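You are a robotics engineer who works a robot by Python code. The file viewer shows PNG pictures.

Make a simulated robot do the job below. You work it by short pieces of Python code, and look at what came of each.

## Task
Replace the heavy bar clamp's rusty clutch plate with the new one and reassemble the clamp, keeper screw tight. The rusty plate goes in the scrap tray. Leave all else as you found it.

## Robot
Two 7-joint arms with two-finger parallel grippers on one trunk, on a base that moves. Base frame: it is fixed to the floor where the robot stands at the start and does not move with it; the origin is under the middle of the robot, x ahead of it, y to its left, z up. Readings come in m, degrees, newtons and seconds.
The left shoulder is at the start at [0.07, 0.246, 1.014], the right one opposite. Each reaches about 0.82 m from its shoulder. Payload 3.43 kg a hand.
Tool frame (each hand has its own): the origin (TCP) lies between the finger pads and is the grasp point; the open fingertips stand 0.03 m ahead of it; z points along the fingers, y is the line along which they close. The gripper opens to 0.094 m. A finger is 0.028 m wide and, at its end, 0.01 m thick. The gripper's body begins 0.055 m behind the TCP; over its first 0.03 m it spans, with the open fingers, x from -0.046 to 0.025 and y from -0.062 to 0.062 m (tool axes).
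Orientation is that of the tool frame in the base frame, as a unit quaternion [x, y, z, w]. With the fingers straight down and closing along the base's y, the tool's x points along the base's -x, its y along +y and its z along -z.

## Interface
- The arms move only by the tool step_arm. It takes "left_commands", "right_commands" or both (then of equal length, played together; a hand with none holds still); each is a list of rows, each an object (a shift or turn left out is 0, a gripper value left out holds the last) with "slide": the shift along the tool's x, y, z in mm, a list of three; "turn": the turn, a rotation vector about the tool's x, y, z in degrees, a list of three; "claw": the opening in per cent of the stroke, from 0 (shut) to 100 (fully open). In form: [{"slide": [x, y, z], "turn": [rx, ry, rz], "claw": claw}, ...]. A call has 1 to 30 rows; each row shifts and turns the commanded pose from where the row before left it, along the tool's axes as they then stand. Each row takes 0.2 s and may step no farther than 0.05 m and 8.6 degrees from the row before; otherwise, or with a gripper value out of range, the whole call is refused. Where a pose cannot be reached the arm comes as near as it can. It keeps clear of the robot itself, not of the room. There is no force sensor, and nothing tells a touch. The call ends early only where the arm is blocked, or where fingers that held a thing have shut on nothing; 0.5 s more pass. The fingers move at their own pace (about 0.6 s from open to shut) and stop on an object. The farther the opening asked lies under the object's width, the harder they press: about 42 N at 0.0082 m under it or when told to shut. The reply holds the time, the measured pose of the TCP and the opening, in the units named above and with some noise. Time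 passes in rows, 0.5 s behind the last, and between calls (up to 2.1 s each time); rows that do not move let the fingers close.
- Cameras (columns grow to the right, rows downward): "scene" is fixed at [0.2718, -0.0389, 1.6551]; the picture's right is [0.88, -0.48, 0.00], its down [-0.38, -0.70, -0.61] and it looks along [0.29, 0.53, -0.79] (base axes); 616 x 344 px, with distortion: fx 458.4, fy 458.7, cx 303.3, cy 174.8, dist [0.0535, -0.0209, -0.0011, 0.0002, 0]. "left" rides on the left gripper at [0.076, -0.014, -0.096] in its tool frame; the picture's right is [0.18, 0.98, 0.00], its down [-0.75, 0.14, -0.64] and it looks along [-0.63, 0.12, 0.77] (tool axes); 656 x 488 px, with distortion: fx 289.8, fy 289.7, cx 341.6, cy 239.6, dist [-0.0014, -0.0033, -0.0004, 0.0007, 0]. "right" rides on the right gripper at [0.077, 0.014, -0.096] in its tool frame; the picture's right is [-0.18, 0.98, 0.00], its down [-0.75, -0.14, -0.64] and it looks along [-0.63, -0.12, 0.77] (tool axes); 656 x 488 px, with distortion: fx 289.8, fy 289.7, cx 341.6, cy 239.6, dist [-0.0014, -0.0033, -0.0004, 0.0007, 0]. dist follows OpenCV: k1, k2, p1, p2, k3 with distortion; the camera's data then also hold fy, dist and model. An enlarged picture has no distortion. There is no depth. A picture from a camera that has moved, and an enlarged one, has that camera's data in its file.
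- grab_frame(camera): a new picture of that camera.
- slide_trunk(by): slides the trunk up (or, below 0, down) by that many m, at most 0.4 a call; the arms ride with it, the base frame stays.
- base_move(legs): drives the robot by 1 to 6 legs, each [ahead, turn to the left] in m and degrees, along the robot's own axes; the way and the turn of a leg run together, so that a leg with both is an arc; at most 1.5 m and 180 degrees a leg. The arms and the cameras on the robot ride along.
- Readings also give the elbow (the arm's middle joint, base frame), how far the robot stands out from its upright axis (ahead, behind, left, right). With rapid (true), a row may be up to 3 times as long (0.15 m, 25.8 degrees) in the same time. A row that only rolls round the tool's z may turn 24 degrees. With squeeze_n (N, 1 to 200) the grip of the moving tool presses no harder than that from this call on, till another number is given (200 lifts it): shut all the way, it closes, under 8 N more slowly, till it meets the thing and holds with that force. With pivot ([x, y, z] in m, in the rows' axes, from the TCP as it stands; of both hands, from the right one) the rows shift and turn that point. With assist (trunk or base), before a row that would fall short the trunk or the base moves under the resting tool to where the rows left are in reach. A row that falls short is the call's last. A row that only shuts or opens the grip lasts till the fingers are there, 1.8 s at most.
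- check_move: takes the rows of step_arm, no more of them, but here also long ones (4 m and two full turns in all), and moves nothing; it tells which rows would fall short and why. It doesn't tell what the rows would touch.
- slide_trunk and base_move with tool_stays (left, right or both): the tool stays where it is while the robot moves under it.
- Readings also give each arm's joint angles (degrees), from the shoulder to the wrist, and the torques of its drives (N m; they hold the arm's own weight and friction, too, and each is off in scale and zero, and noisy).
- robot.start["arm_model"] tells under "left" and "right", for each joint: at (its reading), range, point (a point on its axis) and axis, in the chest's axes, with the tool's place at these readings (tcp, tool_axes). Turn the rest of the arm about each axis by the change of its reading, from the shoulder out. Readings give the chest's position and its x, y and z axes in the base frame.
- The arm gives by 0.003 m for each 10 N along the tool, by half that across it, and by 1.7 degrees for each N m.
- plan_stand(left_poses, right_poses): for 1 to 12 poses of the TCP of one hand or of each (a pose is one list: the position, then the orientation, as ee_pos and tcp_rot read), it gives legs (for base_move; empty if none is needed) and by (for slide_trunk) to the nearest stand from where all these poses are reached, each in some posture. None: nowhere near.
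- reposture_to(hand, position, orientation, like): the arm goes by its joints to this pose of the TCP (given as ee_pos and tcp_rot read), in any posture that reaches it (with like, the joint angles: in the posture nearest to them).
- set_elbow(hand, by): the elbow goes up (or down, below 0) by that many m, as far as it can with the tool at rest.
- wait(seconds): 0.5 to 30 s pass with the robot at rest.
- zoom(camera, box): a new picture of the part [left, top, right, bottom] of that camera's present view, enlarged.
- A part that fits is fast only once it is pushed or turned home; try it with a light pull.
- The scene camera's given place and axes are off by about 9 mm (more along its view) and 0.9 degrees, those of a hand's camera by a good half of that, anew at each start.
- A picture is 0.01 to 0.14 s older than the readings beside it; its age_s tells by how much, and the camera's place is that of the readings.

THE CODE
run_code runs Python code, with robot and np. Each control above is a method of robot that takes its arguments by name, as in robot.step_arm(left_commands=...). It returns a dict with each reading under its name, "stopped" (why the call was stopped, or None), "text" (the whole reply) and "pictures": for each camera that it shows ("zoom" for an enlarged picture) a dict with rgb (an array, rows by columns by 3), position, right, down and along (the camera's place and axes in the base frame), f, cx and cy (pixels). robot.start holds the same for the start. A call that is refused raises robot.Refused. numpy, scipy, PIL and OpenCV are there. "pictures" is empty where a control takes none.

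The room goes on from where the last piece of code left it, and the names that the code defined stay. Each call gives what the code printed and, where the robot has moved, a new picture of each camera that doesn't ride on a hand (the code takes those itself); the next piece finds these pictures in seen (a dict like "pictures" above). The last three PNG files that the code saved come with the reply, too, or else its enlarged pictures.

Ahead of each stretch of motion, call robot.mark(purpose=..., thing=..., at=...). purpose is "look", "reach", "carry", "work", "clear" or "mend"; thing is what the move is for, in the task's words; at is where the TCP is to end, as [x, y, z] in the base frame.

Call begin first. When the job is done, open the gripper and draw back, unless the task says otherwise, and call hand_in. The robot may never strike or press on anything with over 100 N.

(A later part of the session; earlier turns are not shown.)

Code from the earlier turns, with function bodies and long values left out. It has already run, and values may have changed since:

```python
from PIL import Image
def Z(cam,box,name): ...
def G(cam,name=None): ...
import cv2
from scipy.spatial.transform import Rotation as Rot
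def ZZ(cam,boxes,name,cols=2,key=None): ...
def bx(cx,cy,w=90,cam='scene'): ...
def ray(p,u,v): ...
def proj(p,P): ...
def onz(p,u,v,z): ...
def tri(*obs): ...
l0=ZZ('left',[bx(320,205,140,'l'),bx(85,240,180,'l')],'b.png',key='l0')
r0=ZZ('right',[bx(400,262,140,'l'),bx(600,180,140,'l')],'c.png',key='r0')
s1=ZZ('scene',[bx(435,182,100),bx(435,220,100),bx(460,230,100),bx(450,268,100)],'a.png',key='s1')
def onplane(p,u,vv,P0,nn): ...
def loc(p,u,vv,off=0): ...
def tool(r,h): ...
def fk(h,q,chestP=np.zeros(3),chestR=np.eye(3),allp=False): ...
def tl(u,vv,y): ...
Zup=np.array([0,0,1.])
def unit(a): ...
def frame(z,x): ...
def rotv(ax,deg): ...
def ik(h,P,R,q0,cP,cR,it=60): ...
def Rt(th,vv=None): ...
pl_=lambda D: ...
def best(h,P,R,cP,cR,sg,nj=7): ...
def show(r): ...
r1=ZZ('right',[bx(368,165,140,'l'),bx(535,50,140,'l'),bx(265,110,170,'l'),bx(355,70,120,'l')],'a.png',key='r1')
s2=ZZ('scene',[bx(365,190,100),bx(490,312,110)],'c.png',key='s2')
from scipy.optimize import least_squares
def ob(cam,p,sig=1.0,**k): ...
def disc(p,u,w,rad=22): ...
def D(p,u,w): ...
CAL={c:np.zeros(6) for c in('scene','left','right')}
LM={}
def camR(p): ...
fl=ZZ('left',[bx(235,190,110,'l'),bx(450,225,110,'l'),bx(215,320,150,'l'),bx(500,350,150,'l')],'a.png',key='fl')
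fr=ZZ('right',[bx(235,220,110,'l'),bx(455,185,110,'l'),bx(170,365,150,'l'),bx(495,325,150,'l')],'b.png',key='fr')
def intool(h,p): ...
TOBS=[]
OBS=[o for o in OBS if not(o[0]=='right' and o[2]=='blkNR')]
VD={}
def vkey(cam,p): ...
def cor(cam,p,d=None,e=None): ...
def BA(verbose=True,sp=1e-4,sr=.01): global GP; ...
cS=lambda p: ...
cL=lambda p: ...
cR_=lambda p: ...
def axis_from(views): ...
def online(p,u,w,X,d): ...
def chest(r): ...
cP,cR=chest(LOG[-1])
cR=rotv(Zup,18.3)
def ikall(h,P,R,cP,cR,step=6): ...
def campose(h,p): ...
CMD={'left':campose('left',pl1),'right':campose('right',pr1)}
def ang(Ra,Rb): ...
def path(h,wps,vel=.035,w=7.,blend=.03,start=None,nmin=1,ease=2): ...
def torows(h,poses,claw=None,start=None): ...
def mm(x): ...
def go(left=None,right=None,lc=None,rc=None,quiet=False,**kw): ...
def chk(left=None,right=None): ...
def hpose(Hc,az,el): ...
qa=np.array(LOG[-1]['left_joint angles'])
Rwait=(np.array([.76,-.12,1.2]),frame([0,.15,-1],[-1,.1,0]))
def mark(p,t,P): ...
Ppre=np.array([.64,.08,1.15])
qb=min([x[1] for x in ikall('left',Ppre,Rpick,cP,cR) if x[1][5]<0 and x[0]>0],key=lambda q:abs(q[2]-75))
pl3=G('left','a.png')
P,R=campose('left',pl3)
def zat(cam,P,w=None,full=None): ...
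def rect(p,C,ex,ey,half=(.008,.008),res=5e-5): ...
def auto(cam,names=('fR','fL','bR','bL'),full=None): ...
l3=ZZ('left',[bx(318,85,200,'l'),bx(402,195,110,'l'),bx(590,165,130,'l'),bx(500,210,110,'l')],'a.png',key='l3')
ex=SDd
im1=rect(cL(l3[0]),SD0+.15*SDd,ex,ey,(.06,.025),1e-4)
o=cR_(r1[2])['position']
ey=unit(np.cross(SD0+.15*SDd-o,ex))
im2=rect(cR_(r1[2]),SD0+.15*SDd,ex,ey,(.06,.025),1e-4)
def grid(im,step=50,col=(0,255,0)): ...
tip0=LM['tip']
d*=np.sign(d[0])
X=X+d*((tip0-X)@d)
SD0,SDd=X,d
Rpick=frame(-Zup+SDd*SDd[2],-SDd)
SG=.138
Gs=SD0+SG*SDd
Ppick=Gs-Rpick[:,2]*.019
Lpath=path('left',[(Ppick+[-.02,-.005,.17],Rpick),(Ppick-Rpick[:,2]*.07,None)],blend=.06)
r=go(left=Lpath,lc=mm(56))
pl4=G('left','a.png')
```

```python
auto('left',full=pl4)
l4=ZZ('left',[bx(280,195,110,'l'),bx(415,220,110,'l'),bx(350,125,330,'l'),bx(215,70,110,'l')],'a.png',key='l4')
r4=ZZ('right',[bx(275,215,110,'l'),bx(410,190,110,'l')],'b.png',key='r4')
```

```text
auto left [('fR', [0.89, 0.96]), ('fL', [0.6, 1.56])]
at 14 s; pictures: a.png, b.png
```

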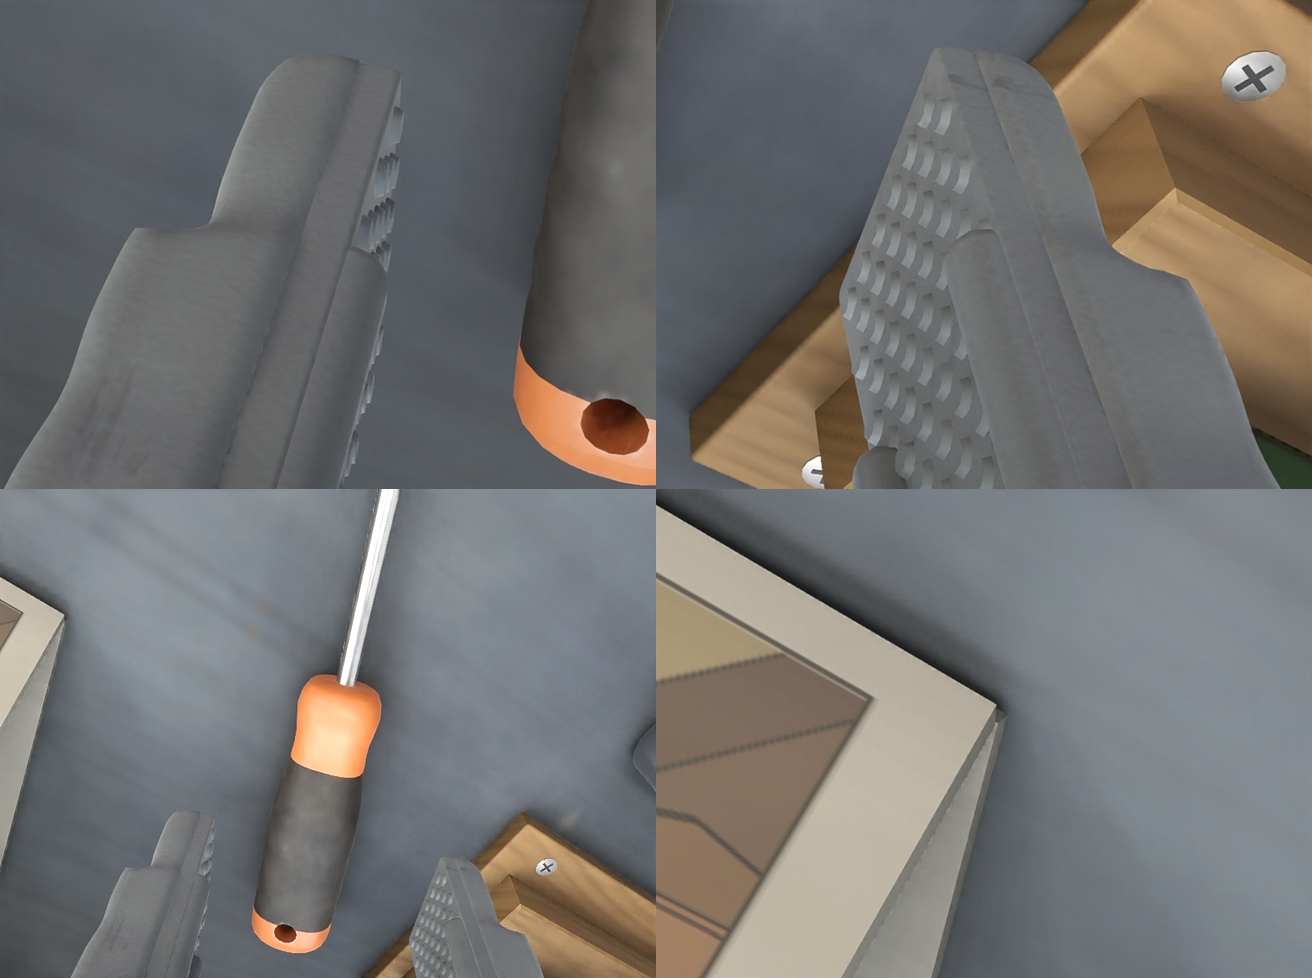

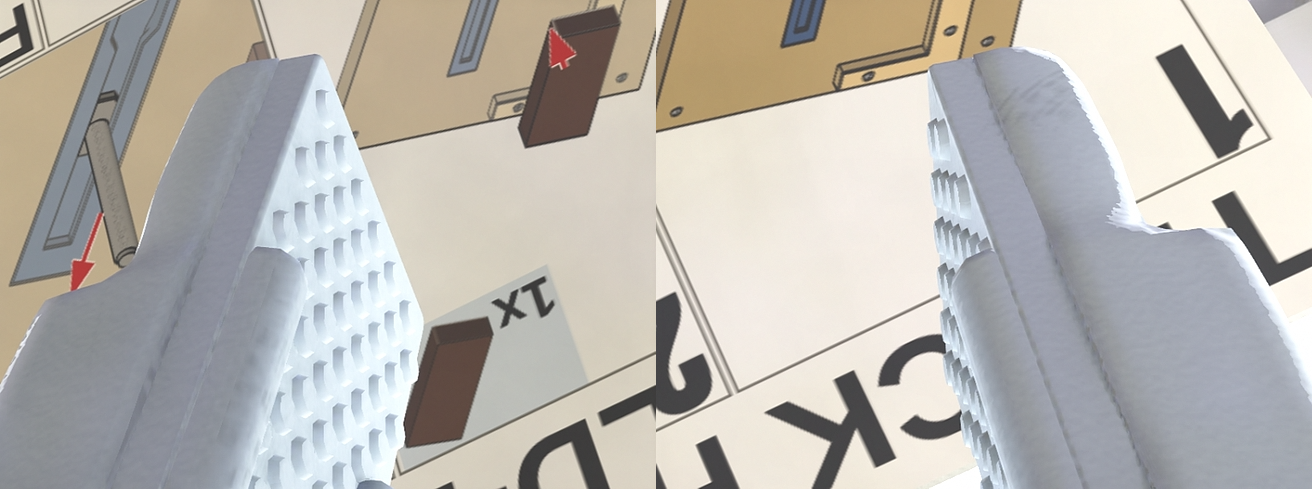

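```python
TOBS=[o+(0.,) for o in TOBS]
def tob(h,p,op,*dat):
    for k,sx,sy,u,w,sg in dat: TOBS.append((h,intool(h,p),k,sx,sy,u,w,sg,(.0943-op)/2))
tob('left',fl[0],.0943,('n',1,-1,386,48,2),('c',1,-1,104,210,2)); tob('left',fl[1],.0943,('n',1,1,323,59,2),('c',1,1,567,290,2))
tob('right',fr[0],.0944,('n',1,-1,305,68,2),('c',1,-1,39,310,2)); tob('right',fr[1],.0944,('n',1,1,298,39,2),('c',1,1,617,208,2))
tob('left',l4[0],.056,('f',1,-1,399,70,3),('n',1,-1,358,61,2),('c',1,-1,134,229,2)); tob('left',l4[1],.056,('f',1,1,281,48,3),('f',-1,1,184,295,5),('n',1,1,320,53,2),('c',1,1,532,279,2))
tob('right',r4[0],.0579,('f',1,-1,319,55,3),('n',1,-1,276,58,2),('c',1,-1,46,299,2)); tob('right',r4[1],.0579,('f',1,1,275,64,3),('n',1,1,318,56,2),('c',1,1,573,229,2))
GF={'f':np.array([.0138,.0485,.03]),'s1':np.array([.024,.022,-.065]),'s2':np.array([.024,.04,-.065]),'n':np.array([.014,.052,.03]),'c':np.array([.014,.065,.005])}
def BA(verbose=True,sp=4e-4,sr=.06):
    cnt={}
    for o in OBS: cnt.setdefault(o[2],set()).add(vkey(o[0],o[1]))
    O=[o for o in OBS if len(cnt[o[2]])>1]
    names=sorted({o[2] for o in O}); cams=['scene','left','right']; views=sorted({vkey(o[0],o[1]) for o in O}); gn=list(GF); o1=18+3*len(gn)
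    for nm in names:
        if nm not in LM: LM[nm]=tri(*[(cor(o[0],o[1]),o[3],o[4]) for o in O if o[2]==nm])[0]
    al=[(o[0],o[1],o[3],o[4],o[5]) for o in O]+[(o[0],o[1],o[5],o[6],o[7]) for o in TOBS]
    RR=np.array([camR(a[1]) for a in al]); PP=np.array([a[1]['position'] for a in al]); ci=np.array([cams.index(a[0]) for a in al])
    ff=np.array([a[1]['f'] for a in al]); uv=np.array([[a[2]-a[1]['cx'],a[3]-a[1]['cy']] for a in al]); sg=np.array([a[4] for a in al])
    li=np.array([names.index(o[2]) for o in O]); vi=np.array([views.index(vkey(o[0],o[1])) for o in O]); nO=len(O); nL=len(names); o2=o1+3*nL
    gi=[gn.index(o[2]) for o in TOBS]; gs=np.array([[o[3],o[4],1] for o in TOBS]); gd=np.array([[0,o[8],0] for o in TOBS])
    def res(x):
        C=x[:18].reshape(3,6); g=x[18:o1].reshape(-1,3); L=x[o1:o2].reshape(-1,3); V=x[o2:].reshape(-1,6)
        X=np.vstack([L[li],(g[gi]-gd)*gs]); d=C[ci].copy(); d[:nO]+=V[vi]
        q=np.einsum('nij,ni->nj',RR,X-PP)-d[:,:3]; q=Rot.from_rotvec(-d[:,3:]).apply(q)
        out=[((q[:,:2]/q[:,2:]*ff[:,None]-uv)/sg[:,None]).ravel(),(C/np.outer([1,.6,.6],[.008,.008,.012,.011,.011,.011])).ravel(),(g[0]-[.0135,.048,.03])/[.001,.0015,.0007],(V/np.r_[[sp]*3,[np.radians(sr)]*3]).ravel()]
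        z=lambda k:L[names.index(k)][2]
        out.append([(z('bL')-z('bR'))/1e-4,(z('fL')-z('fR'))/1e-4,(g[1,0]-g[2,0])/1e-4,(g[1,2]-g[2,2])/1e-4]); return np.concatenate(out)
    s=least_squares(res,x0,x_scale=1e-3,loss='soft_l1',f_scale=2); cov=np.linalg.inv(s.jac.T@s.jac); sd_=np.sqrt(np.diag(cov))
    for i,c in enumerate(cams): CAL[c]=s.x[6*i:6*i+6]; print(c,np.round(CAL[c][:3]*1e3,2),np.round(np.degrees(CAL[c][3:]),2),'sd',np.round(sd_[6*i:6*i+3]*1e3,2))
    for i,k in enumerate(gn): GF[k]=s.x[18+3*i:21+3*i]
    print('finger',GF['f'],GF['c'])
    for i,k in enumerate(names):
        LM[k]=s.x[o1+3*i:o1+3+3*i]
        if verbose is True or (verbose and k in verbose): print(k,LM[k],np.round(sd_[o1+3*i:o1+3+3*i]*1e3,1))
    for i,k in enumerate(views): VD[k]=s.x[o2:].reshape(-1,6)[i]
    rr=s.fun[:2*len(al)].reshape(-1,2); print('cost',round(2*s.cost,1),'rms',round(np.sqrt((rr**2).mean()),2),[(o[0],o[2],np.round(e,1)) for o,e in zip(O+TOBS,rr) if np.abs(e).max()>2.5])
def cv_(cam,p): return cor(cam,p,e=VD.get(vkey(cam,p)))
cS=lambda p:cv_('scene',p); cL=lambda p:cv_('left',p); cR_=lambda p:cv_('right',p)
ob('left',l4[3],4,b2=(340,217))
BA(['fR','screw','tip','b2'])
for k,e in VD.items(): print(k,np.round(e[:3]*1e3,2),np.round(np.degrees(e[3:]),2))
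X,d=axis_from([(cR_(r1[2]),(207,26),(332.5,268)),(cR_(r0[0]),(111,107),(271,276)),(cL(l0[1]),(2,71),(213,262)),(cL(l3[0]),(365.5,0),(309,454)),(cL(l4[2]),(387.5,0),(288,463)),(cS(s2[1]),(216,345),(246,280))])
d*=np.sign(d[0]); X=X+d*((LM['tip']-X)@d); print(X,d,np.degrees(np.arctan2(d[1],d[0])),np.degrees(np.arcsin(d[2]))); print(X+SG*d-Gs)
print([online(cL(l4[2]),*q,X,d) for q in [(346,195),(288,463),(253,425),(330,440)]])
```

```text
Traceback (most recent call last):
  File "code29", line 41, in <module>
    BA(['fR','screw','tip','b2'])
    ~~^^^^^^^^^^^^^^^^^^^^^^^^^^^
  File "code29", line 29, in BA
    s=least_squares(res,x0,x_scale=1e-3,loss='soft_l1',f_scale=2); cov=np.linalg.inv(s.jac.T@s.jac); sd_=np.sqrt(np.diag(cov))
                        ^^
NameError: name 'x0' is not defined
at 14 s; pictures: none, as the robot has not moved
```

```python
def BA(verbose=True,sp=4e-4,sr=.06):
    cnt={}
    for o in OBS: cnt.setdefault(o[2],set()).add(vkey(o[0],o[1]))
    O=[o for o in OBS if len(cnt[o[2]])>1]
    names=sorted({o[2] for o in O}); cams=['scene','left','right']; views=sorted({vkey(o[0],o[1]) for o in O}); gn=list(GF); o1=18+3*len(gn)
    for nm in names:
        if nm not in LM: LM[nm]=tri(*[(cor(o[0],o[1]),o[3],o[4]) for o in O if o[2]==nm])[0]
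    al=[(o[0],o[1],o[3],o[4],o[5]) for o in O]+[(o[0],o[1],o[5],o[6],o[7]) for o in TOBS]
    RR=np.array([camR(a[1]) for a in al]); PP=np.array([a[1]['position'] for a in al]); ci=np.array([cams.index(a[0]) for a in al])
    ff=np.array([a[1]['f'] for a in al]); uv=np.array([[a[2]-a[1]['cx'],a[3]-a[1]['cy']] for a in al]); sg=np.array([a[4] for a in al])
    li=np.array([names.index(o[2]) for o in O]); vi=np.array([views.index(vkey(o[0],o[1])) for o in O]); nO=len(O); nL=len(names); o2=o1+3*nL
    gi=[gn.index(o[2]) for o in TOBS]; gs=np.array([[o[3],o[4],1] for o in TOBS]); gd=np.array([[0,o[8],0] for o in TOBS])
    x0=np.concatenate([CAL[c] for c in cams]+[GF[k] for k in gn]+[LM[k] for k in names]+[VD.get(k,np.zeros(6)) for k in views])
    def res(x):
        C=x[:18].reshape(3,6); g=x[18:o1].reshape(-1,3); L=x[o1:o2].reshape(-1,3); V=x[o2:].reshape(-1,6)
        X=np.vstack([L[li],(g[gi]-gd)*gs]); d=C[ci].copy(); d[:nO]+=V[vi]
        q=np.einsum('nij,ni->nj',RR,X-PP)-d[:,:3]; q=Rot.from_rotvec(-d[:,3:]).apply(q)
        out=[((q[:,:2]/q[:,2:]*ff[:,None]-uv)/sg[:,None]).ravel(),(C/np.outer([1,.6,.6],[.008,.008,.012,.011,.011,.011])).ravel(),(g[0]-[.0135,.048,.03])/[.001,.0015,.0007],(V/np.r_[[sp]*3,[np.radians(sr)]*3]).ravel()]
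        z=lambda k:L[names.index(k)][2]
        out.append([(z('bL')-z('bR'))/1e-4,(z('fL')-z('fR'))/1e-4,(g[1,0]-g[2,0])/1e-4,(g[1,2]-g[2,2])/1e-4]); return np.concatenate(out)
    s=least_squares(res,x0,x_scale=1e-3,loss='soft_l1',f_scale=2); cov=np.linalg.inv(s.jac.T@s.jac); sd_=np.sqrt(np.diag(cov))
    for i,c in enumerate(cams): CAL[c]=s.x[6*i:6*i+6]; print(c,np.round(CAL[c][:3]*1e3,2),np.round(np.degrees(CAL[c][3:]),2),'sd',np.round(sd_[6*i:6*i+3]*1e3,2))
    for i,k in enumerate(gn): GF[k]=s.x[18+3*i:21+3*i]
    print('finger',GF['f'],GF['c'])
    for i,k in enumerate(names):
        LM[k]=s.x[o1+3*i:o1+3+3*i]
        if verbose is True or (verbose and k in verbose): print(k,LM[k],np.round(sd_[o1+3*i:o1+3+3*i]*1e3,1))
    for i,k in enumerate(views): VD[k]=s.x[o2:].reshape(-1,6)[i]
    rr=s.fun[:2*len(al)].reshape(-1,2); print('cost',round(2*s.cost,1),'rms',round(np.sqrt((rr**2).mean()),2),[(o[0],o[2],np.round(e,1)) for o,e in zip(O+TOBS,rr) if np.abs(e).max()>2.5])
def cv_(cam,p): return cor(cam,p,e=VD.get(vkey(cam,p)))
cS=lambda p:cv_('scene',p); cL=lambda p:cv_('left',p); cR_=lambda p:cv_('right',p)
BA(['fR','screw','tip','b2'])
for k,e in VD.items(): print(k[0],np.round(e[:3]*1e3,2),np.round(np.degrees(e[3:]),2))
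X,d=axis_from([(cR_(r1[2]),(207,26),(332.5,268)),(cR_(r0[0]),(111,107),(271,276)),(cL(l0[1]),(2,71),(213,262)),(cL(l3[0]),(365.5,0),(309,454)),(cL(l4[2]),(387.5,0),(288,463)),(cS(s2[1]),(216,345),(246,280))])
d*=np.sign(d[0]); X=X+d*((LM['tip']-X)@d); print(X,d,np.degrees(np.arctan2(d[1],d[0])),np.degrees(np.arcsin(d[2]))); print(X+SG*d-Gs)
print([online(cL(l4[2]),*q,X,d) for q in [(346,195),(288,463),(253,425),(330,440)]])
```

```text
scene [-5.44 -2.61  3.95] [-0.36 -0.36  0.11] sd [2.98 2.91 1.23]
left [-2.02 -0.62 -6.72] [-0.22  0.09 -0.58] sd [0.14 0.53 0.9 ]
right [ 0.46 -0.06  2.6 ] [-0.05 -0.16  0.39] sd [0.13 0.52 0.88]
finger [0.0138 0.0485 0.03  ] [ 0.0145  0.0621 -0.0003]
b2 [ 0.7185 -0.0103  0.8069] [0.8 0.5 1.4]
fR [0.6773 0.1712 0.8116] [0.6 0.4 1. ]
screw [0.7114 0.245  0.9141] [0.5 0.4 1. ]
tip [0.5866 0.017  0.8063] [0.8 0.6 1.3]
cost 80.5 rms 0.53 []
left [-0.29  0.33 -0.04] [-0.08 -0.03 -0.01]
left [ 0.15  0.06 -0.16] [ 0.01  0.01 -0.04]
right [-0.05 -0.41  0.46] [ 0.05 -0.06 -0.09]
right [0.41 0.03 0.11] [-0.02  0.04  0.04]
scene [-0.01 -0.01  0.  ] [-0. -0.  0.]
left [-0.17  0.23 -0.24] [-0.02  0.01  0.03]
left [ 0.09 -0.26 -0.09] [ 0.04 -0.02 -0.01]
[0.5867 0.0169 0.8059] [0.8769 0.4748 0.0749] 28.43027635738944 4.29724530900855
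[0.0002 0.0003 0.0009]
[(np.float64(0.10262754753003545), np.float64(0.000335293441175367)), (np.float64(0.21094549232632193), np.float64(0.0003183079893499779)), (np.float64(0.19439184171129156), np.float64(0.0169432134185931)), (np.float64(0.1934467778162167), np.float64(0.014977852771523716))]
at 14 s; pictures: none, as the robot has not moved
```

```python
SD0,SDd=X,d; Gs=SD0+SG*SDd; Ppick=Gs-Rpick[:,2]*.019
def hold(h,k=1): return [CMD[h]]*k
Lpath=path('left',[(Ppick,Rpick)],vel=.025); N=len(Lpath)
r=go(left=Lpath+[Lpath[-1]]*2,lc={N+1:0}); pl5=G('left','a.png')
PICKPOSE=CMD['left']
HL,HR=hpose([.65,.10,1.12],-90,20)
Lpath=path('left',[(Ppick+[-.01,-.005,.14],None),([.67,.08,1.06],Rpick@Rot.from_rotvec(.3*Rot.from_matrix(Rpick.T@HL[1]).as_rotvec()).as_matrix()),HL],blend=.06); chk(Lpath)
for P,R in Lpath: print(P,'tip',P+R@[SG,0,.019],'end',P+R@[-.07,0,.019],'cam',P+R@[.076,-.014,-.096])
```

```text
t 16.3 stopped None chest [0.2471, 0.0398, 1.1794]
left [0.7063, 0.0817, 0.8359] [-0.247, 0.968, 0.011, 0.036] open 0.0315 
   q [103.0, -15.4, 47.7, 75.1, -49.5, -60.3, 104.8] tau [15.57, 1.85, 6.25, -2.95, -0.06, 0.13, 0.07] elb [0.523, 0.2876, 1.2201]
right [0.7601, -0.1179, 1.1986] [0.048, 0.996, 0.072, -0.005] open 0.0579 
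   q [153.9, 65.2, 49.9, 105.7, 82.8, 118.9, -160.8] tau [11.24, -9.78, 8.22, -3.22, -0.08, -0.35, 0.11] elb [0.5472, -0.3866, 1.2966]
EXTRA ["left joints allow a turn about the tool's z of: [290.0, -60.0]"]
  err left [-0.2 -0.1  0.7] [ 0.23 -0.    0.23] open 0.0315
24 rows: every row is in reach
[0.7057 0.0814 0.8467] tip [0.5859 0.0166 0.8176] end [0.7683 0.1152 0.8328] cam [0.6395 0.0297 0.9368]
[0.7041 0.0806 0.8695] tip [0.5842 0.0157 0.8405] end [0.7667 0.1144 0.8557] cam [0.6379 0.0288 0.9597]
[0.7016 0.0793 0.9039] tip [0.5818 0.0145 0.8748] end [0.7642 0.1132 0.89  ] cam [0.6354 0.0276 0.9941]
[0.6988 0.0782 0.9382] tip [0.5784 0.0146 0.9086] end [0.7618 0.1114 0.9246] cam [0.6314 0.0276 1.0281]
[0.694  0.0777 0.9723] tip [0.5712 0.0208 0.9393] end [0.7595 0.1066 0.9605] cam [0.6202 0.0335 1.0605]
[0.6885 0.0779 0.9986] tip [0.563  0.0315 0.9599] end [0.757  0.1    0.9901] cam [0.6057 0.0443 1.0835]
[0.6836 0.0784 1.0165] tip [0.5568 0.0425 0.9714] end [0.7543 0.0936 1.0116] cam [0.5929 0.0562 1.097 ]
[0.6794 0.0793 1.03  ] tip [0.5526 0.0538 0.9782] end [0.7514 0.0875 1.0292] cam [0.5823 0.069  1.1053]
[0.6759 0.0807 1.0412] tip [0.5506 0.0653 0.9823] end [0.7483 0.082  1.0446] cam [0.574  0.0827 1.1104]
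[0.673  0.0825 1.0507] tip [0.5506 0.0767 0.9844] end [0.7449 0.0771 1.0587] cam [0.5677 0.0969 1.1131]
[0.6704 0.0846 1.059 ] tip [0.5522 0.0877 0.9854] end [0.7408 0.0727 1.0718] cam [0.5635 0.1114 1.1141]
[0.6681 0.0868 1.0665] tip [0.5554 0.0982 0.9854] end [0.7361 0.0688 1.0842] cam [0.5611 0.1258 1.1138]
[0.666  0.0892 1.0734] tip [0.56   0.1079 0.9849] end [0.7308 0.0656 1.0959] cam [0.5607 0.14   1.1123]
[0.6641 0.0917 1.0796] tip [0.566  0.1169 0.984 ] end [0.7248 0.063  1.107 ] cam [0.562  0.1537 1.11  ]
[0.6623 0.0943 1.0853] tip [0.573  0.1248 0.9828] end [0.7182 0.0611 1.1175] cam [0.5651 0.1669 1.1071]
[0.6607 0.097  1.0907] tip [0.5811 0.1317 0.9817] end [0.7111 0.06   1.1275] cam [0.5699 0.1793 1.1037]
[0.6591 0.0998 1.0958] tip [0.59   0.1375 0.9809] end [0.7034 0.0596 1.1369] cam [0.5761 0.1907 1.1002]
[0.6576 0.1026 1.1008] tip [0.5995 0.142  0.9805] end [0.6952 0.0601 1.1461] cam [0.5837 0.201  1.0968]
[0.6561 0.1053 1.1059] tip [0.6094 0.1453 0.9808] end [0.6866 0.0613 1.1548] cam [0.5924 0.2101 1.0938]
[0.6546 0.1081 1.1109] tip [0.6196 0.1473 0.9819] end [0.6777 0.0634 1.1631] cam [0.6022 0.2179 1.0913]
[0.653  0.1109 1.1159] tip [0.6299 0.148  0.9837] end [0.6685 0.0663 1.171 ] cam [0.6128 0.2243 1.0893]
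[0.6515 0.1137 1.121 ] tip [0.6401 0.1475 0.9863] end [0.6593 0.0701 1.1784] cam [0.6242 0.2292 1.088 ]
[0.6505 0.1155 1.1243] tip [0.6467 0.1465 0.9885] end [0.6531 0.073  1.183 ] cam [0.632  0.2317 1.0875]
[0.65   0.1164 1.126 ] tip [0.65   0.1458 0.9898] end [0.65   0.0746 1.1853] cam [0.636  0.2326 1.0874]
at 16 s; pictures: scene, a.png
```

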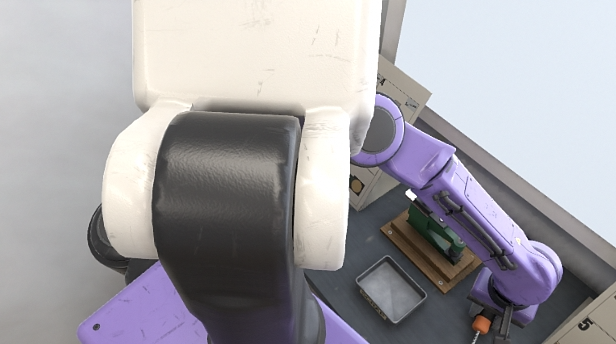

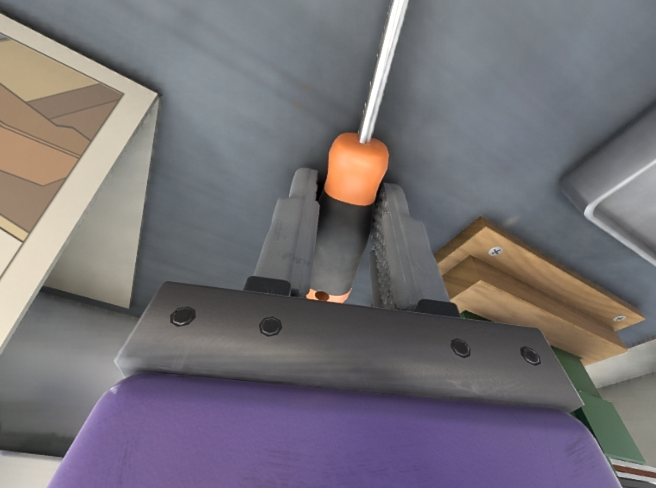

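```python
auto('left',('fR','fL'),pl5)
HRpre=(HR[0]-HR[1][:,2]*.08,HR[1])
Rpath=path('right',[([.72,-.05,1.25],Rwait[1]),HRpre],blend=.06); Rpath=hold('right',len(Lpath)+2-len(Rpath))+Rpath
chk(Lpath,Rpath)
mark('carry','screwdriver',HL[0])
r=go(left=Lpath,right=Rpath)
pl6=G('left'); pr6=G('right'); Image.fromarray(np.hstack([pl6['rgb'],pr6['rgb']])).save('a.png')
```

```text
auto left [('fR', [0.11, -0.65]), ('fL', [0.22, -0.46])]
26 rows: every row is in reach
t 22.1 stopped None chest [0.2473, 0.0398, 1.1795]
left [0.6504, 0.1152, 1.126] [0.579, 0.579, -0.406, 0.406] open 0.0315 
   q [75.8, 39.0, 107.6, 108.4, -29.0, -60.1, -39.8] tau [15.94, -0.07, 9.92, 1.66, 0.7, 0.79, 0.06] elb [0.41, 0.521, 1.1268]
right [0.6511, 0.0572, 1.2374] [0.0, 0.985, 0.174, -0.001] open 0.0579 
   q [146.3, 49.7, 70.3, 114.5, 107.0, 94.4, -128.4] tau [10.42, -4.51, 7.29, -5.44, -0.04, -0.64, 0.12] elb [0.5718, -0.3244, 1.3461]
EXTRA ["left joints allow a turn about the tool's z of: [160.0, -270.0]", "right joints allow a turn about the tool's z of: [310.0, -40.0]"]
  err left [ 0.4 -1.2  0. ] [-0.08  0.   -0.  ] open 0.0315
  err right [ 1.1  0.6 -1.9] [0.04 0.11 0.02] open 0.0579
at 22 s; pictures: scene, a.png
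```

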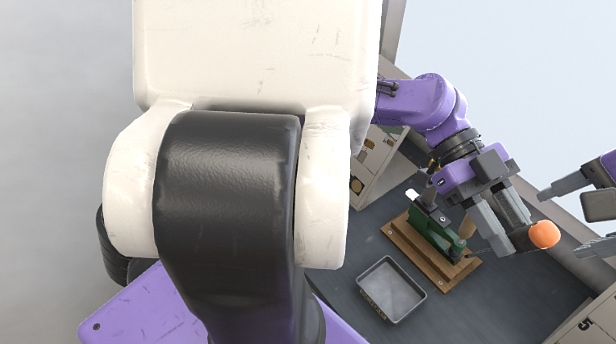

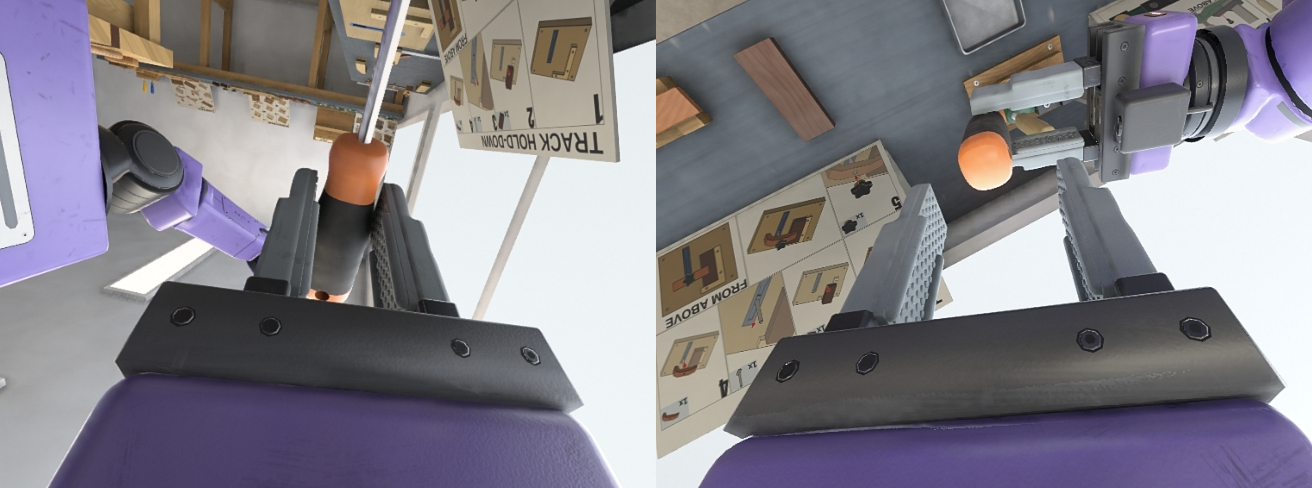

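```python
def meas(h,r,p):
    P1,R1=tool(r,h); P2,R2=campose(h,p); return (P1+P2)/2, Rot.from_matrix([R1,R2]).mean([1,2]).as_matrix()
def zseg(cam,A,B,full,marg=25):
    q=cor(cam,full); a,b=proj(q,A),proj(q,B); H,W=full['rgb'].shape[:2]; a=np.clip(a,0,[W,H]); b=np.clip(b,0,[W,H]); c=(a+b)/2
    w=min(W,max(abs(a[0]-b[0])+2*marg,(abs(a[1]-b[1])+2*marg)*W/H,W/6)); return robot.zoom(camera=cam,box=[float(x) for x in bx(*c,w,cam)])['pictures']['zoom']
def strip(pc,X,d,s0,s1,hw=.02,res=2e-4):
    C=X+d*(s0+s1)/2; ey=unit(np.cross(C-pc['position'],d)); return rect(pc,C,d,ey,((s1-s0)/2,hw),res),ey
PL,RL=meas('left',r,pl6); PR,RR=meas('right',r,pr6)
X=PL+RL@[SG,0,.0195]; d=-RL[:,0]; print(X,d,'in right tool',RR.T@(X-PR),RR.T@d)
ps6=G('scene'); Z6={c:zseg(c,X,X+.207*d,f,45) for c,f in(('scene',ps6),('left',pl6),('right',pr6))}
ims=[]
for c in Z6:
    im,ey=strip(cor(c,Z6[c]),X,d,-.01,.23,.025); print(c,ey,RR.T@ey); ims.append(grid(im,25))
Image.fromarray(np.vstack(ims)).save('a.png')
Image.fromarray(Z6['right']['rgb']).save('b.png'); Image.fromarray(Z6['scene']['rgb']).save('c.png')
```

```text
[0.6509 0.1444 0.9894] [ 0.0009 -0.3394  0.9406] in right tool [-0.0003 -0.0035  0.2639] [ 0.0007  0.0034 -1.    ]
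scene [-0.1529 -0.9296 -0.3353] [ 0.1537 -0.9881 -0.0033]
left [-0.9907 -0.1283 -0.0454] [ 0.9908 -0.1354  0.0002]
right [-0.2204 -0.9176 -0.3309] [ 0.2211 -0.9752 -0.0032]
at 22 s; pictures: a.png, b.png, c.png
```

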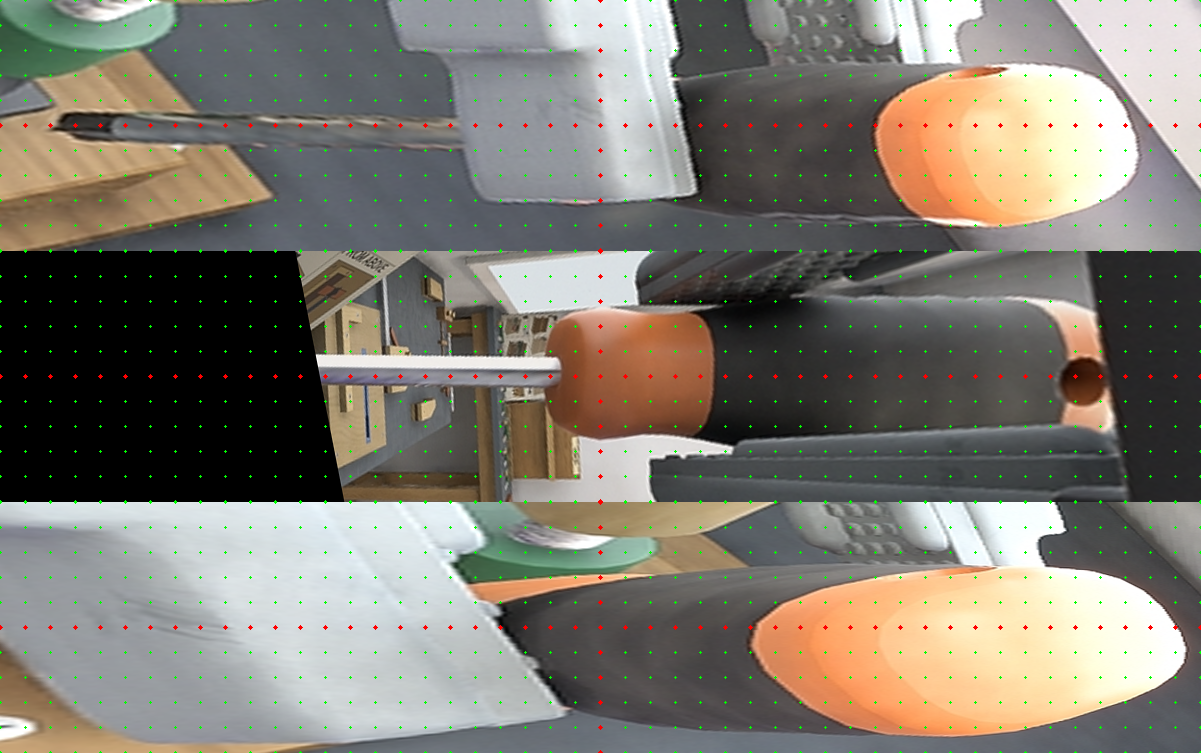

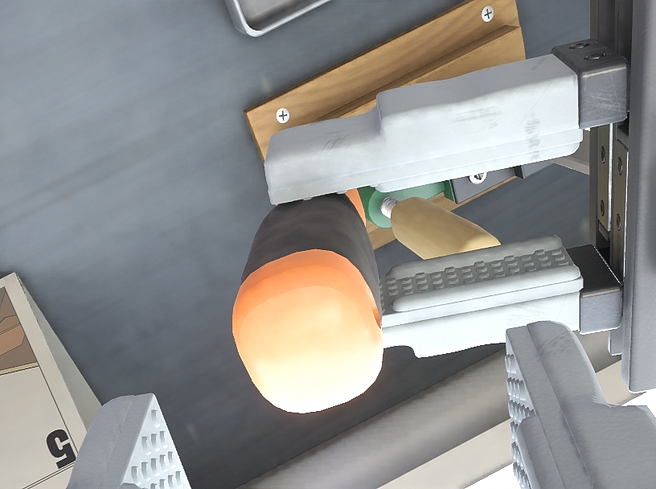

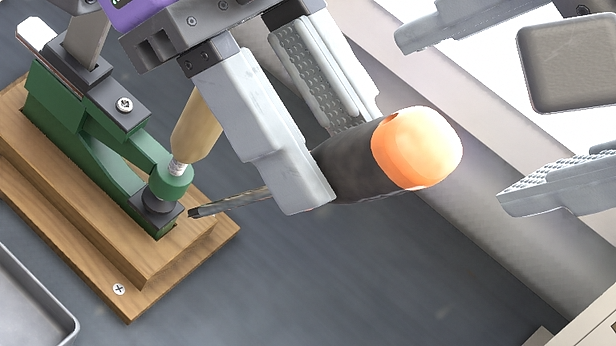

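```python
from scipy.ndimage import map_coordinates, gaussian_filter
from scipy.optimize import minimize
def fitshaft(pc,X,d,s0,s1,rad=.003,hw=.012,res=1e-4,rng=.006):
    im,ey=strip(pc,X,d,s0,s1,hw,res); g=gaussian_filter(im.astype(float),(1,2,0)); g=np.sqrt(np.sqrt((np.gradient(g,axis=0)**2).sum(2)))
    H,W=g.shape; xs=np.arange(0,W,3.); t=xs/(W-1)
    def sc(a): 
        c=H//2+a[0]+(a[1]-a[0])*t; return -(map_coordinates(g,[c-a[2],xs],order=1).mean()+map_coordinates(g,[c+a[2],xs],order=1).mean())
    k=rng/res; cand=[(a,a+b,rad/res) for a in np.arange(-k,k,2) for b in np.arange(-.05*W,.05*W,3)]
    a=min(cand,key=sc); a=minimize(sc,a,method='Nelder-Mead',options={'initial_simplex':np.array(a)+np.vstack([np.zeros(3),np.eye(3)*1.5])}).x
    for sg in(-1,1):
        for x in range(0,W,25): cv2.circle(im,(x,int(round(H//2+a[0]+(a[1]-a[0])*x/(W-1)+sg*a[2]))),1,(255,0,0),-1)
    A=X+d*s0+ey*a[0]*res; B=X+d*s1+ey*a[1]*res; print('shaft fit mm',np.round(a*res*1e3,2)); return (pc,proj(pc,A),proj(pc,B)),im
auto('right',('fR','fL'),pr6); BA(False)
v1,i1=fitshaft(cor('left',Z6['left']),X,d,.056,.099); v2,i2=fitshaft(cor('scene',Z6['scene']),X,d,.018,.078)
pcs=cor('scene',Z6['scene']); eyS=strip(pcs,X,d,0,.2)[1]; v2=(pcs,proj(pcs,X+eyS*.0002),proj(pcs,X+d*.194+eyS*.0043))
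X2,d2=axis_from([v1,v2]); d2*=np.sign(d2@d); X2=X2+d2*((X-X2)@d2); print(RR.T@(X2-X)*1e3,RR.T@(X2+.19*d2-X-.19*d)*1e3)
Image.fromarray(np.hstack([i1,i2])).save('a.png')
eP,eR=PR-CMD['right'][0],RR@CMD['right'][1].T; print(eP)
Rg=frame(-d2,HR[1][:,0]); Pg=X2+d2*.1865
```

```text
auto right [('fR', [-0.88, -0.46]), ('fL', [-1.01, -0.25])]
scene [-5.73 -2.48  3.91] [-0.36 -0.33  0.11] sd [2.96 2.87 1.21]
left [-2.01 -0.7  -6.58] [-0.22  0.08 -0.58] sd [0.13 0.5  0.89]
right [ 0.46 -0.18  2.73] [-0.08 -0.16  0.39] sd [0.12 0.49 0.87]
finger [0.0138 0.0485 0.03  ] [ 0.0145  0.0621 -0.0002]
cost 84.4 rms 0.52 []
shaft fit mm [-1.32 -0.76  3.07]
shaft fit mm [0.55 2.57 2.92]
[-2.1469 -0.6211 -0.013 ] [-0.2336 -4.336   0.0214]
[ 0.0009  0.0006 -0.0008]
at 22 s; pictures: a.png
```

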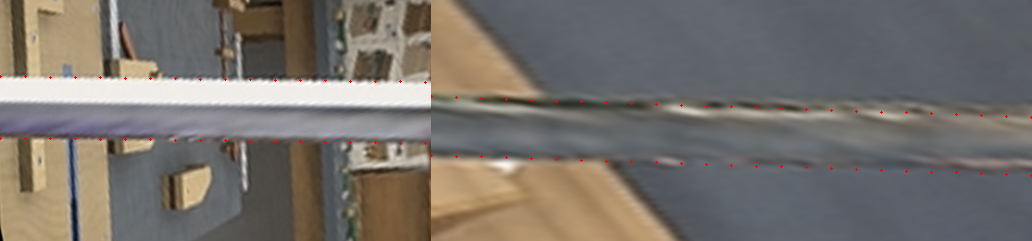

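```python
Pc=Pg-eP
Rpath=path('right',[(Pc+d2*.065,Rg),(Pc,Rg)],vel=.025,blend=.01); chk(None,Rpath)
mark('reach','screwdriver',Pc)
r=go(right=Rpath)
pl7=G('left'); pr7=G('right'); Image.fromarray(np.hstack([pl7['rgb'],pr7['rgb']])).save('a.png')
PR,RR=meas('right',r,pr7); PL7,RL7=meas('left',r,pl7); print(PL7-PL,'tip in right',RR.T@(X2-PR),'grip',RR.T@(Pg-PR))
z7=ZZ('left',[bx(350,250,160,'l')],'b.png')
```

```text
6 rows: every row is in reach
t 23.8 stopped None chest [0.2472, 0.04, 1.1795]
left [0.6504, 0.1155, 1.126] [0.579, 0.579, -0.406, 0.406] open 0.0315 
   q [75.8, 39.0, 107.6, 108.4, -29.0, -60.1, -39.8] tau [15.18, -0.46, 9.94, 1.55, 0.76, 0.76, 0.01] elb [0.41, 0.521, 1.1268]
right [0.6513, 0.0781, 1.1628] [-0.001, 0.983, 0.183, 0.004] open 0.0579 
   q [139.4, 49.8, 67.8, 122.3, 103.5, 80.6, -119.2] tau [11.01, -3.84, 7.47, -4.26, -0.19, -0.67, 0.15] elb [0.5911, -0.3198, 1.3304]
EXTRA ["right joints allow a turn about the tool's z of: [300.0, -50.0]"]
  err right [ 0.9  1.7 -1.4] [0.13 0.02 0.22] open 0.0579
[ 0.      0.0003 -0.    ] tip in right [-0.0004 -0.0025  0.1871] grip [-0.0003 -0.0018  0.0006]
at 24 s; pictures: scene, a.png, b.png
```

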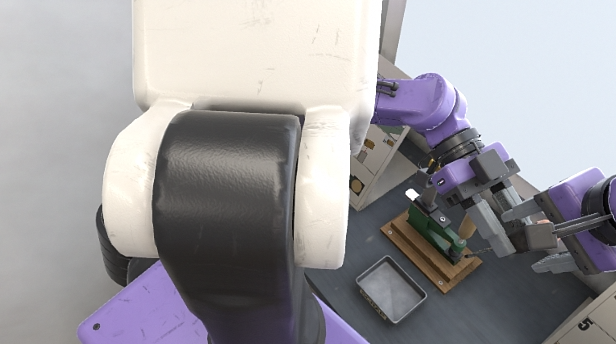

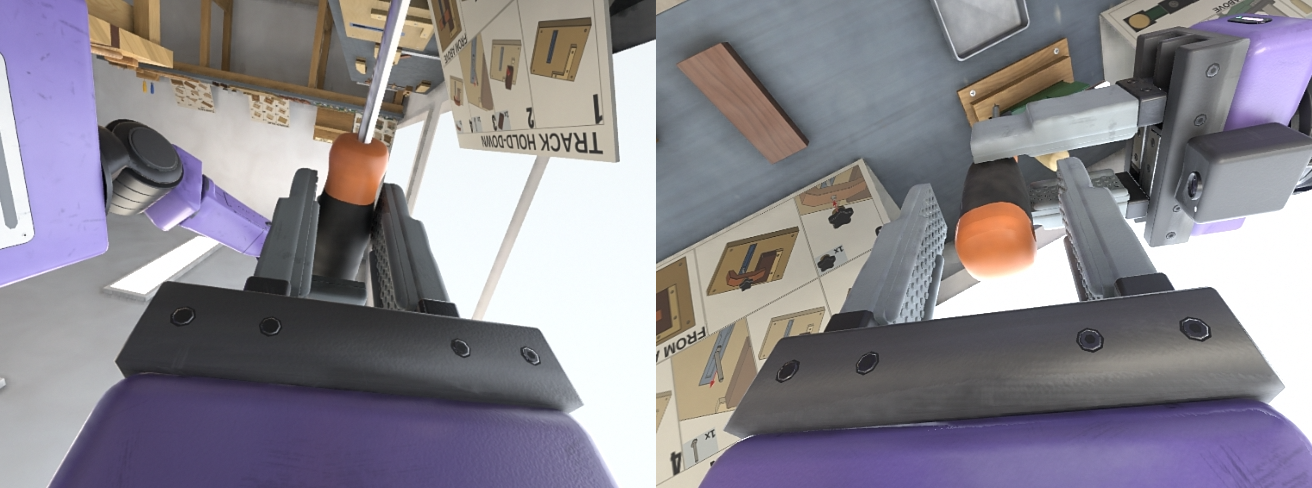

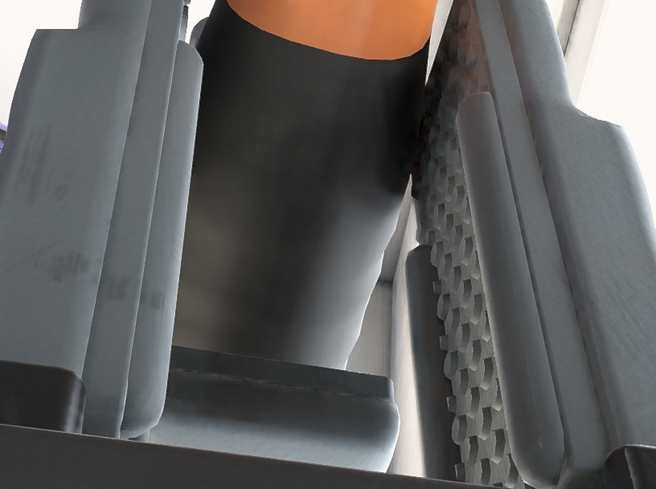

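```python
P1=CMD['right'][0]+Rg@[-.0002,-.0016,0]
r=go(right=[(P1,Rg)]*3,rc={1:0})
print(np.array(r['left_ee_pos'])-PL7)
```

```text
t 24.7 stopped None chest [0.2472, 0.04, 1.1795]
left [0.6501, 0.1154, 1.1246] [0.577, 0.58, -0.407, 0.406] open 0.0315 
   q [75.8, 38.9, 107.5, 108.4, -29.1, -60.1, -39.7] tau [16.36, 0.55, 10.97, 1.14, 0.81, 0.84, -0.01] elb [0.4128, 0.5229, 1.1298]
right [0.6508, 0.078, 1.164] [-0.002, 0.983, 0.183, 0.004] open 0.0282 
   q [139.4, 50.2, 67.8, 122.4, 103.4, 80.7, -119.5] tau [10.22, -4.26, 6.53, -3.81, -0.13, -0.04, 0.18] elb [0.5909, -0.3227, 1.328]
EXTRA ["right joints allow a turn about the tool's z of: [300.0, -50.0]"]
  err right [0.2 3.  0.4] [ 0.13 -0.    0.33] open 0.0282
[-0.0009 -0.0008 -0.0013]
at 25 s; pictures: scene
```

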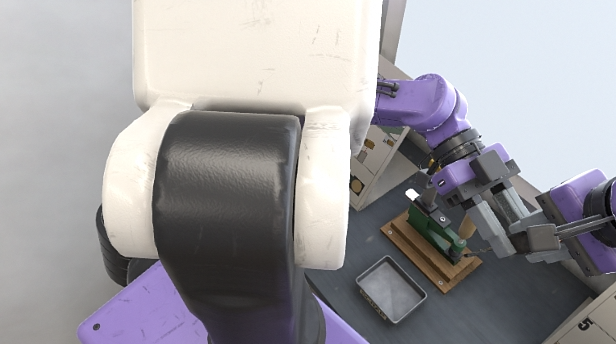

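```python
v=unit((LM['fL']-LM['fR'])*[1,1,0]); n=np.array([v[1],-v[0],0]); print(np.degrees(np.arctan2(n[1],n[0])))
KE=(LM['kNR']+LM['kFR'])/2; BAR=KE+v*.0575; print(KE,BAR,'cap',tri((cS(s1[0]),343,62),(cR_(r1[0]),481,470)))
Rv=frame(-Zup,-v)
def rollpath(Ra,Rb,sign,k=4):
    ax=np.cross(Ra[:,2],Rb[:,2]); th=np.degrees(np.arctan2(np.linalg.norm(ax),Ra[:,2]@Rb[:,2])); ax=ax if th>1e-6 else Zup
    Dm=(rotv(ax,th)@Ra).T@Rb; ro=np.degrees(np.arctan2(Dm[1,0],Dm[0,0]))
    if sign and ro*sign<0: ro+=360*sign
    return [rotv(ax,th*s)@Ra@rotv(Zup,ro*s) for s in np.linspace(0,1,k+1)[1:]]
Rs=rollpath(HL[1],Rv,-1)
Pb=HL[0]-HL[1][:,2]*.06; Pcap_pre=np.r_[BAR[:2],1.105]
Lpath=hold('left',2)+path('left',[(Pb,HL[1]),([.665,.23,1.15],Rs[0]),([.68,.265,1.15],Rs[1]),([.695,.283,1.135],Rs[2]),(Pcap_pre,Rs[3])],w=8.2,blend=.015)
chk(Lpath)
```

```text
8.701798387813305
[0.7135 0.2311 0.9099] [0.7048 0.288  0.9099] cap (array([0.7039, 0.2855, 1.0385]), [0.3, 0.3])
30 rows: every row is in reach
at 25 s; pictures: scene
```

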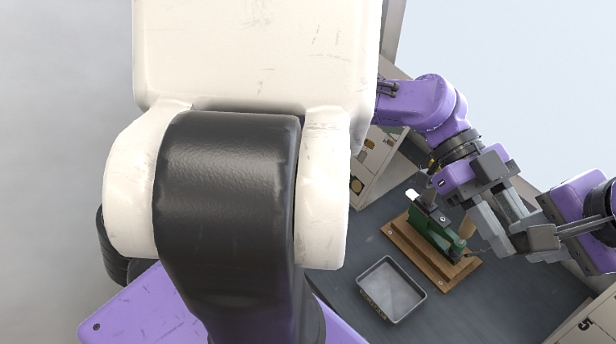

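```python
mark('reach','end cap of the bar',Pcap_pre)
r=go(left=Lpath,lc=mm(46))
pl8=G('left'); pr8=G('right'); Image.fromarray(np.hstack([pl8['rgb'],pr8['rgb']])).save('a.png')
```

```text
t 31.7 stopped None chest [0.2472, 0.0399, 1.1798]
left [0.7053, 0.2882, 1.1052] [0.759, -0.651, 0.001, -0.001] open 0.0454 
   q [137.5, 18.2, 47.0, 90.4, -17.9, -86.4, 152.5] tau [16.37, 0.59, 5.98, -5.03, 0.08, 0.13, 0.07] elb [0.4095, 0.426, 1.3738]
right [0.652, 0.075, 1.1632] [-0.001, 0.984, 0.18, 0.003] open 0.0282 
   q [139.4, 50.1, 67.6, 122.3, 103.4, 81.0, -119.6] tau [11.63, -3.51, 7.9, -4.76, -0.12, -0.64, 0.11] elb [0.5909, -0.3227, 1.328]
EXTRA ["left joints allow a turn about the tool's z of: [360.0, -60.0]"]
  err left [0.5 0.2 0.2] [ 0.01 -0.16  0.06] open 0.0454
at 32 s; pictures: scene, a.png
```

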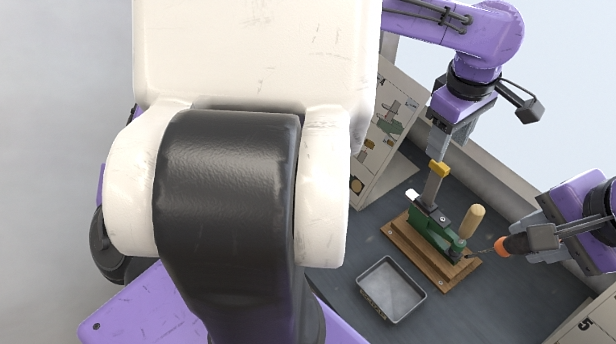

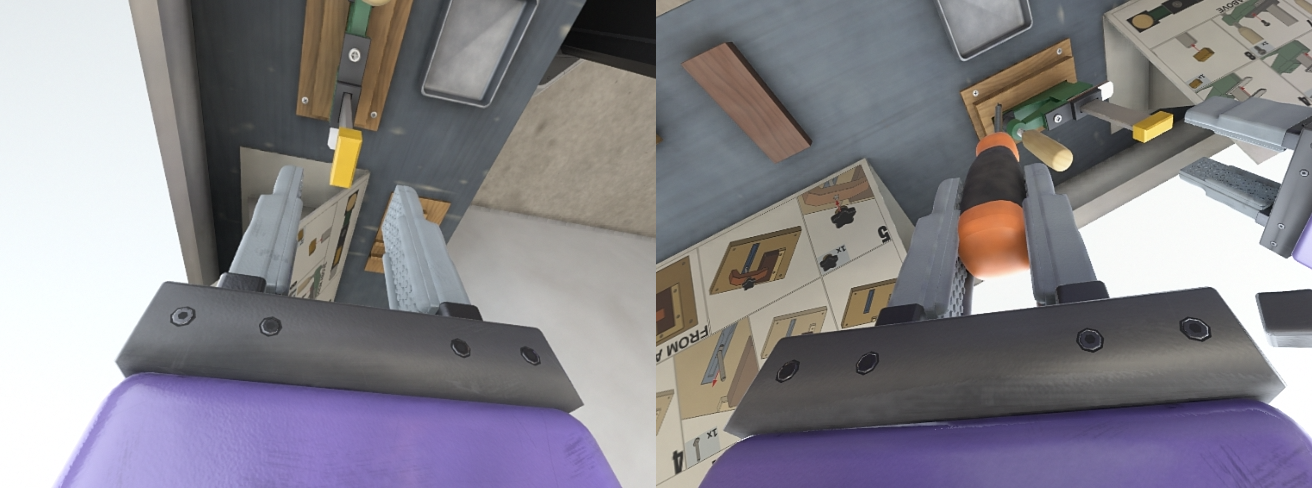

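```python
LM['fL2']=onz(cor('left',pl8),305,100,LM['fL'][2])
auto('left',('fL','fL2'),pl8); auto('right',('fR','fL'),pr8)
l8=ZZ('left',[bx(352,65,110,'l'),bx(345,152,110,'l')],'a.png',key='l8')
r8=ZZ('right',[bx(420,108,110,'l'),bx(490,120,110,'l'),bx(343,130,110,'l'),bx(495,30,110,'l')],'b.png',key='r8')
```

```text
auto left [('fL', [1.93, -1.68]), ('fL2', [-0.14, 0.38])]
auto right [('fR', [0.35, -0.18]), ('fL', [0.48, -0.17])]
at 32 s; pictures: a.png, b.png
```

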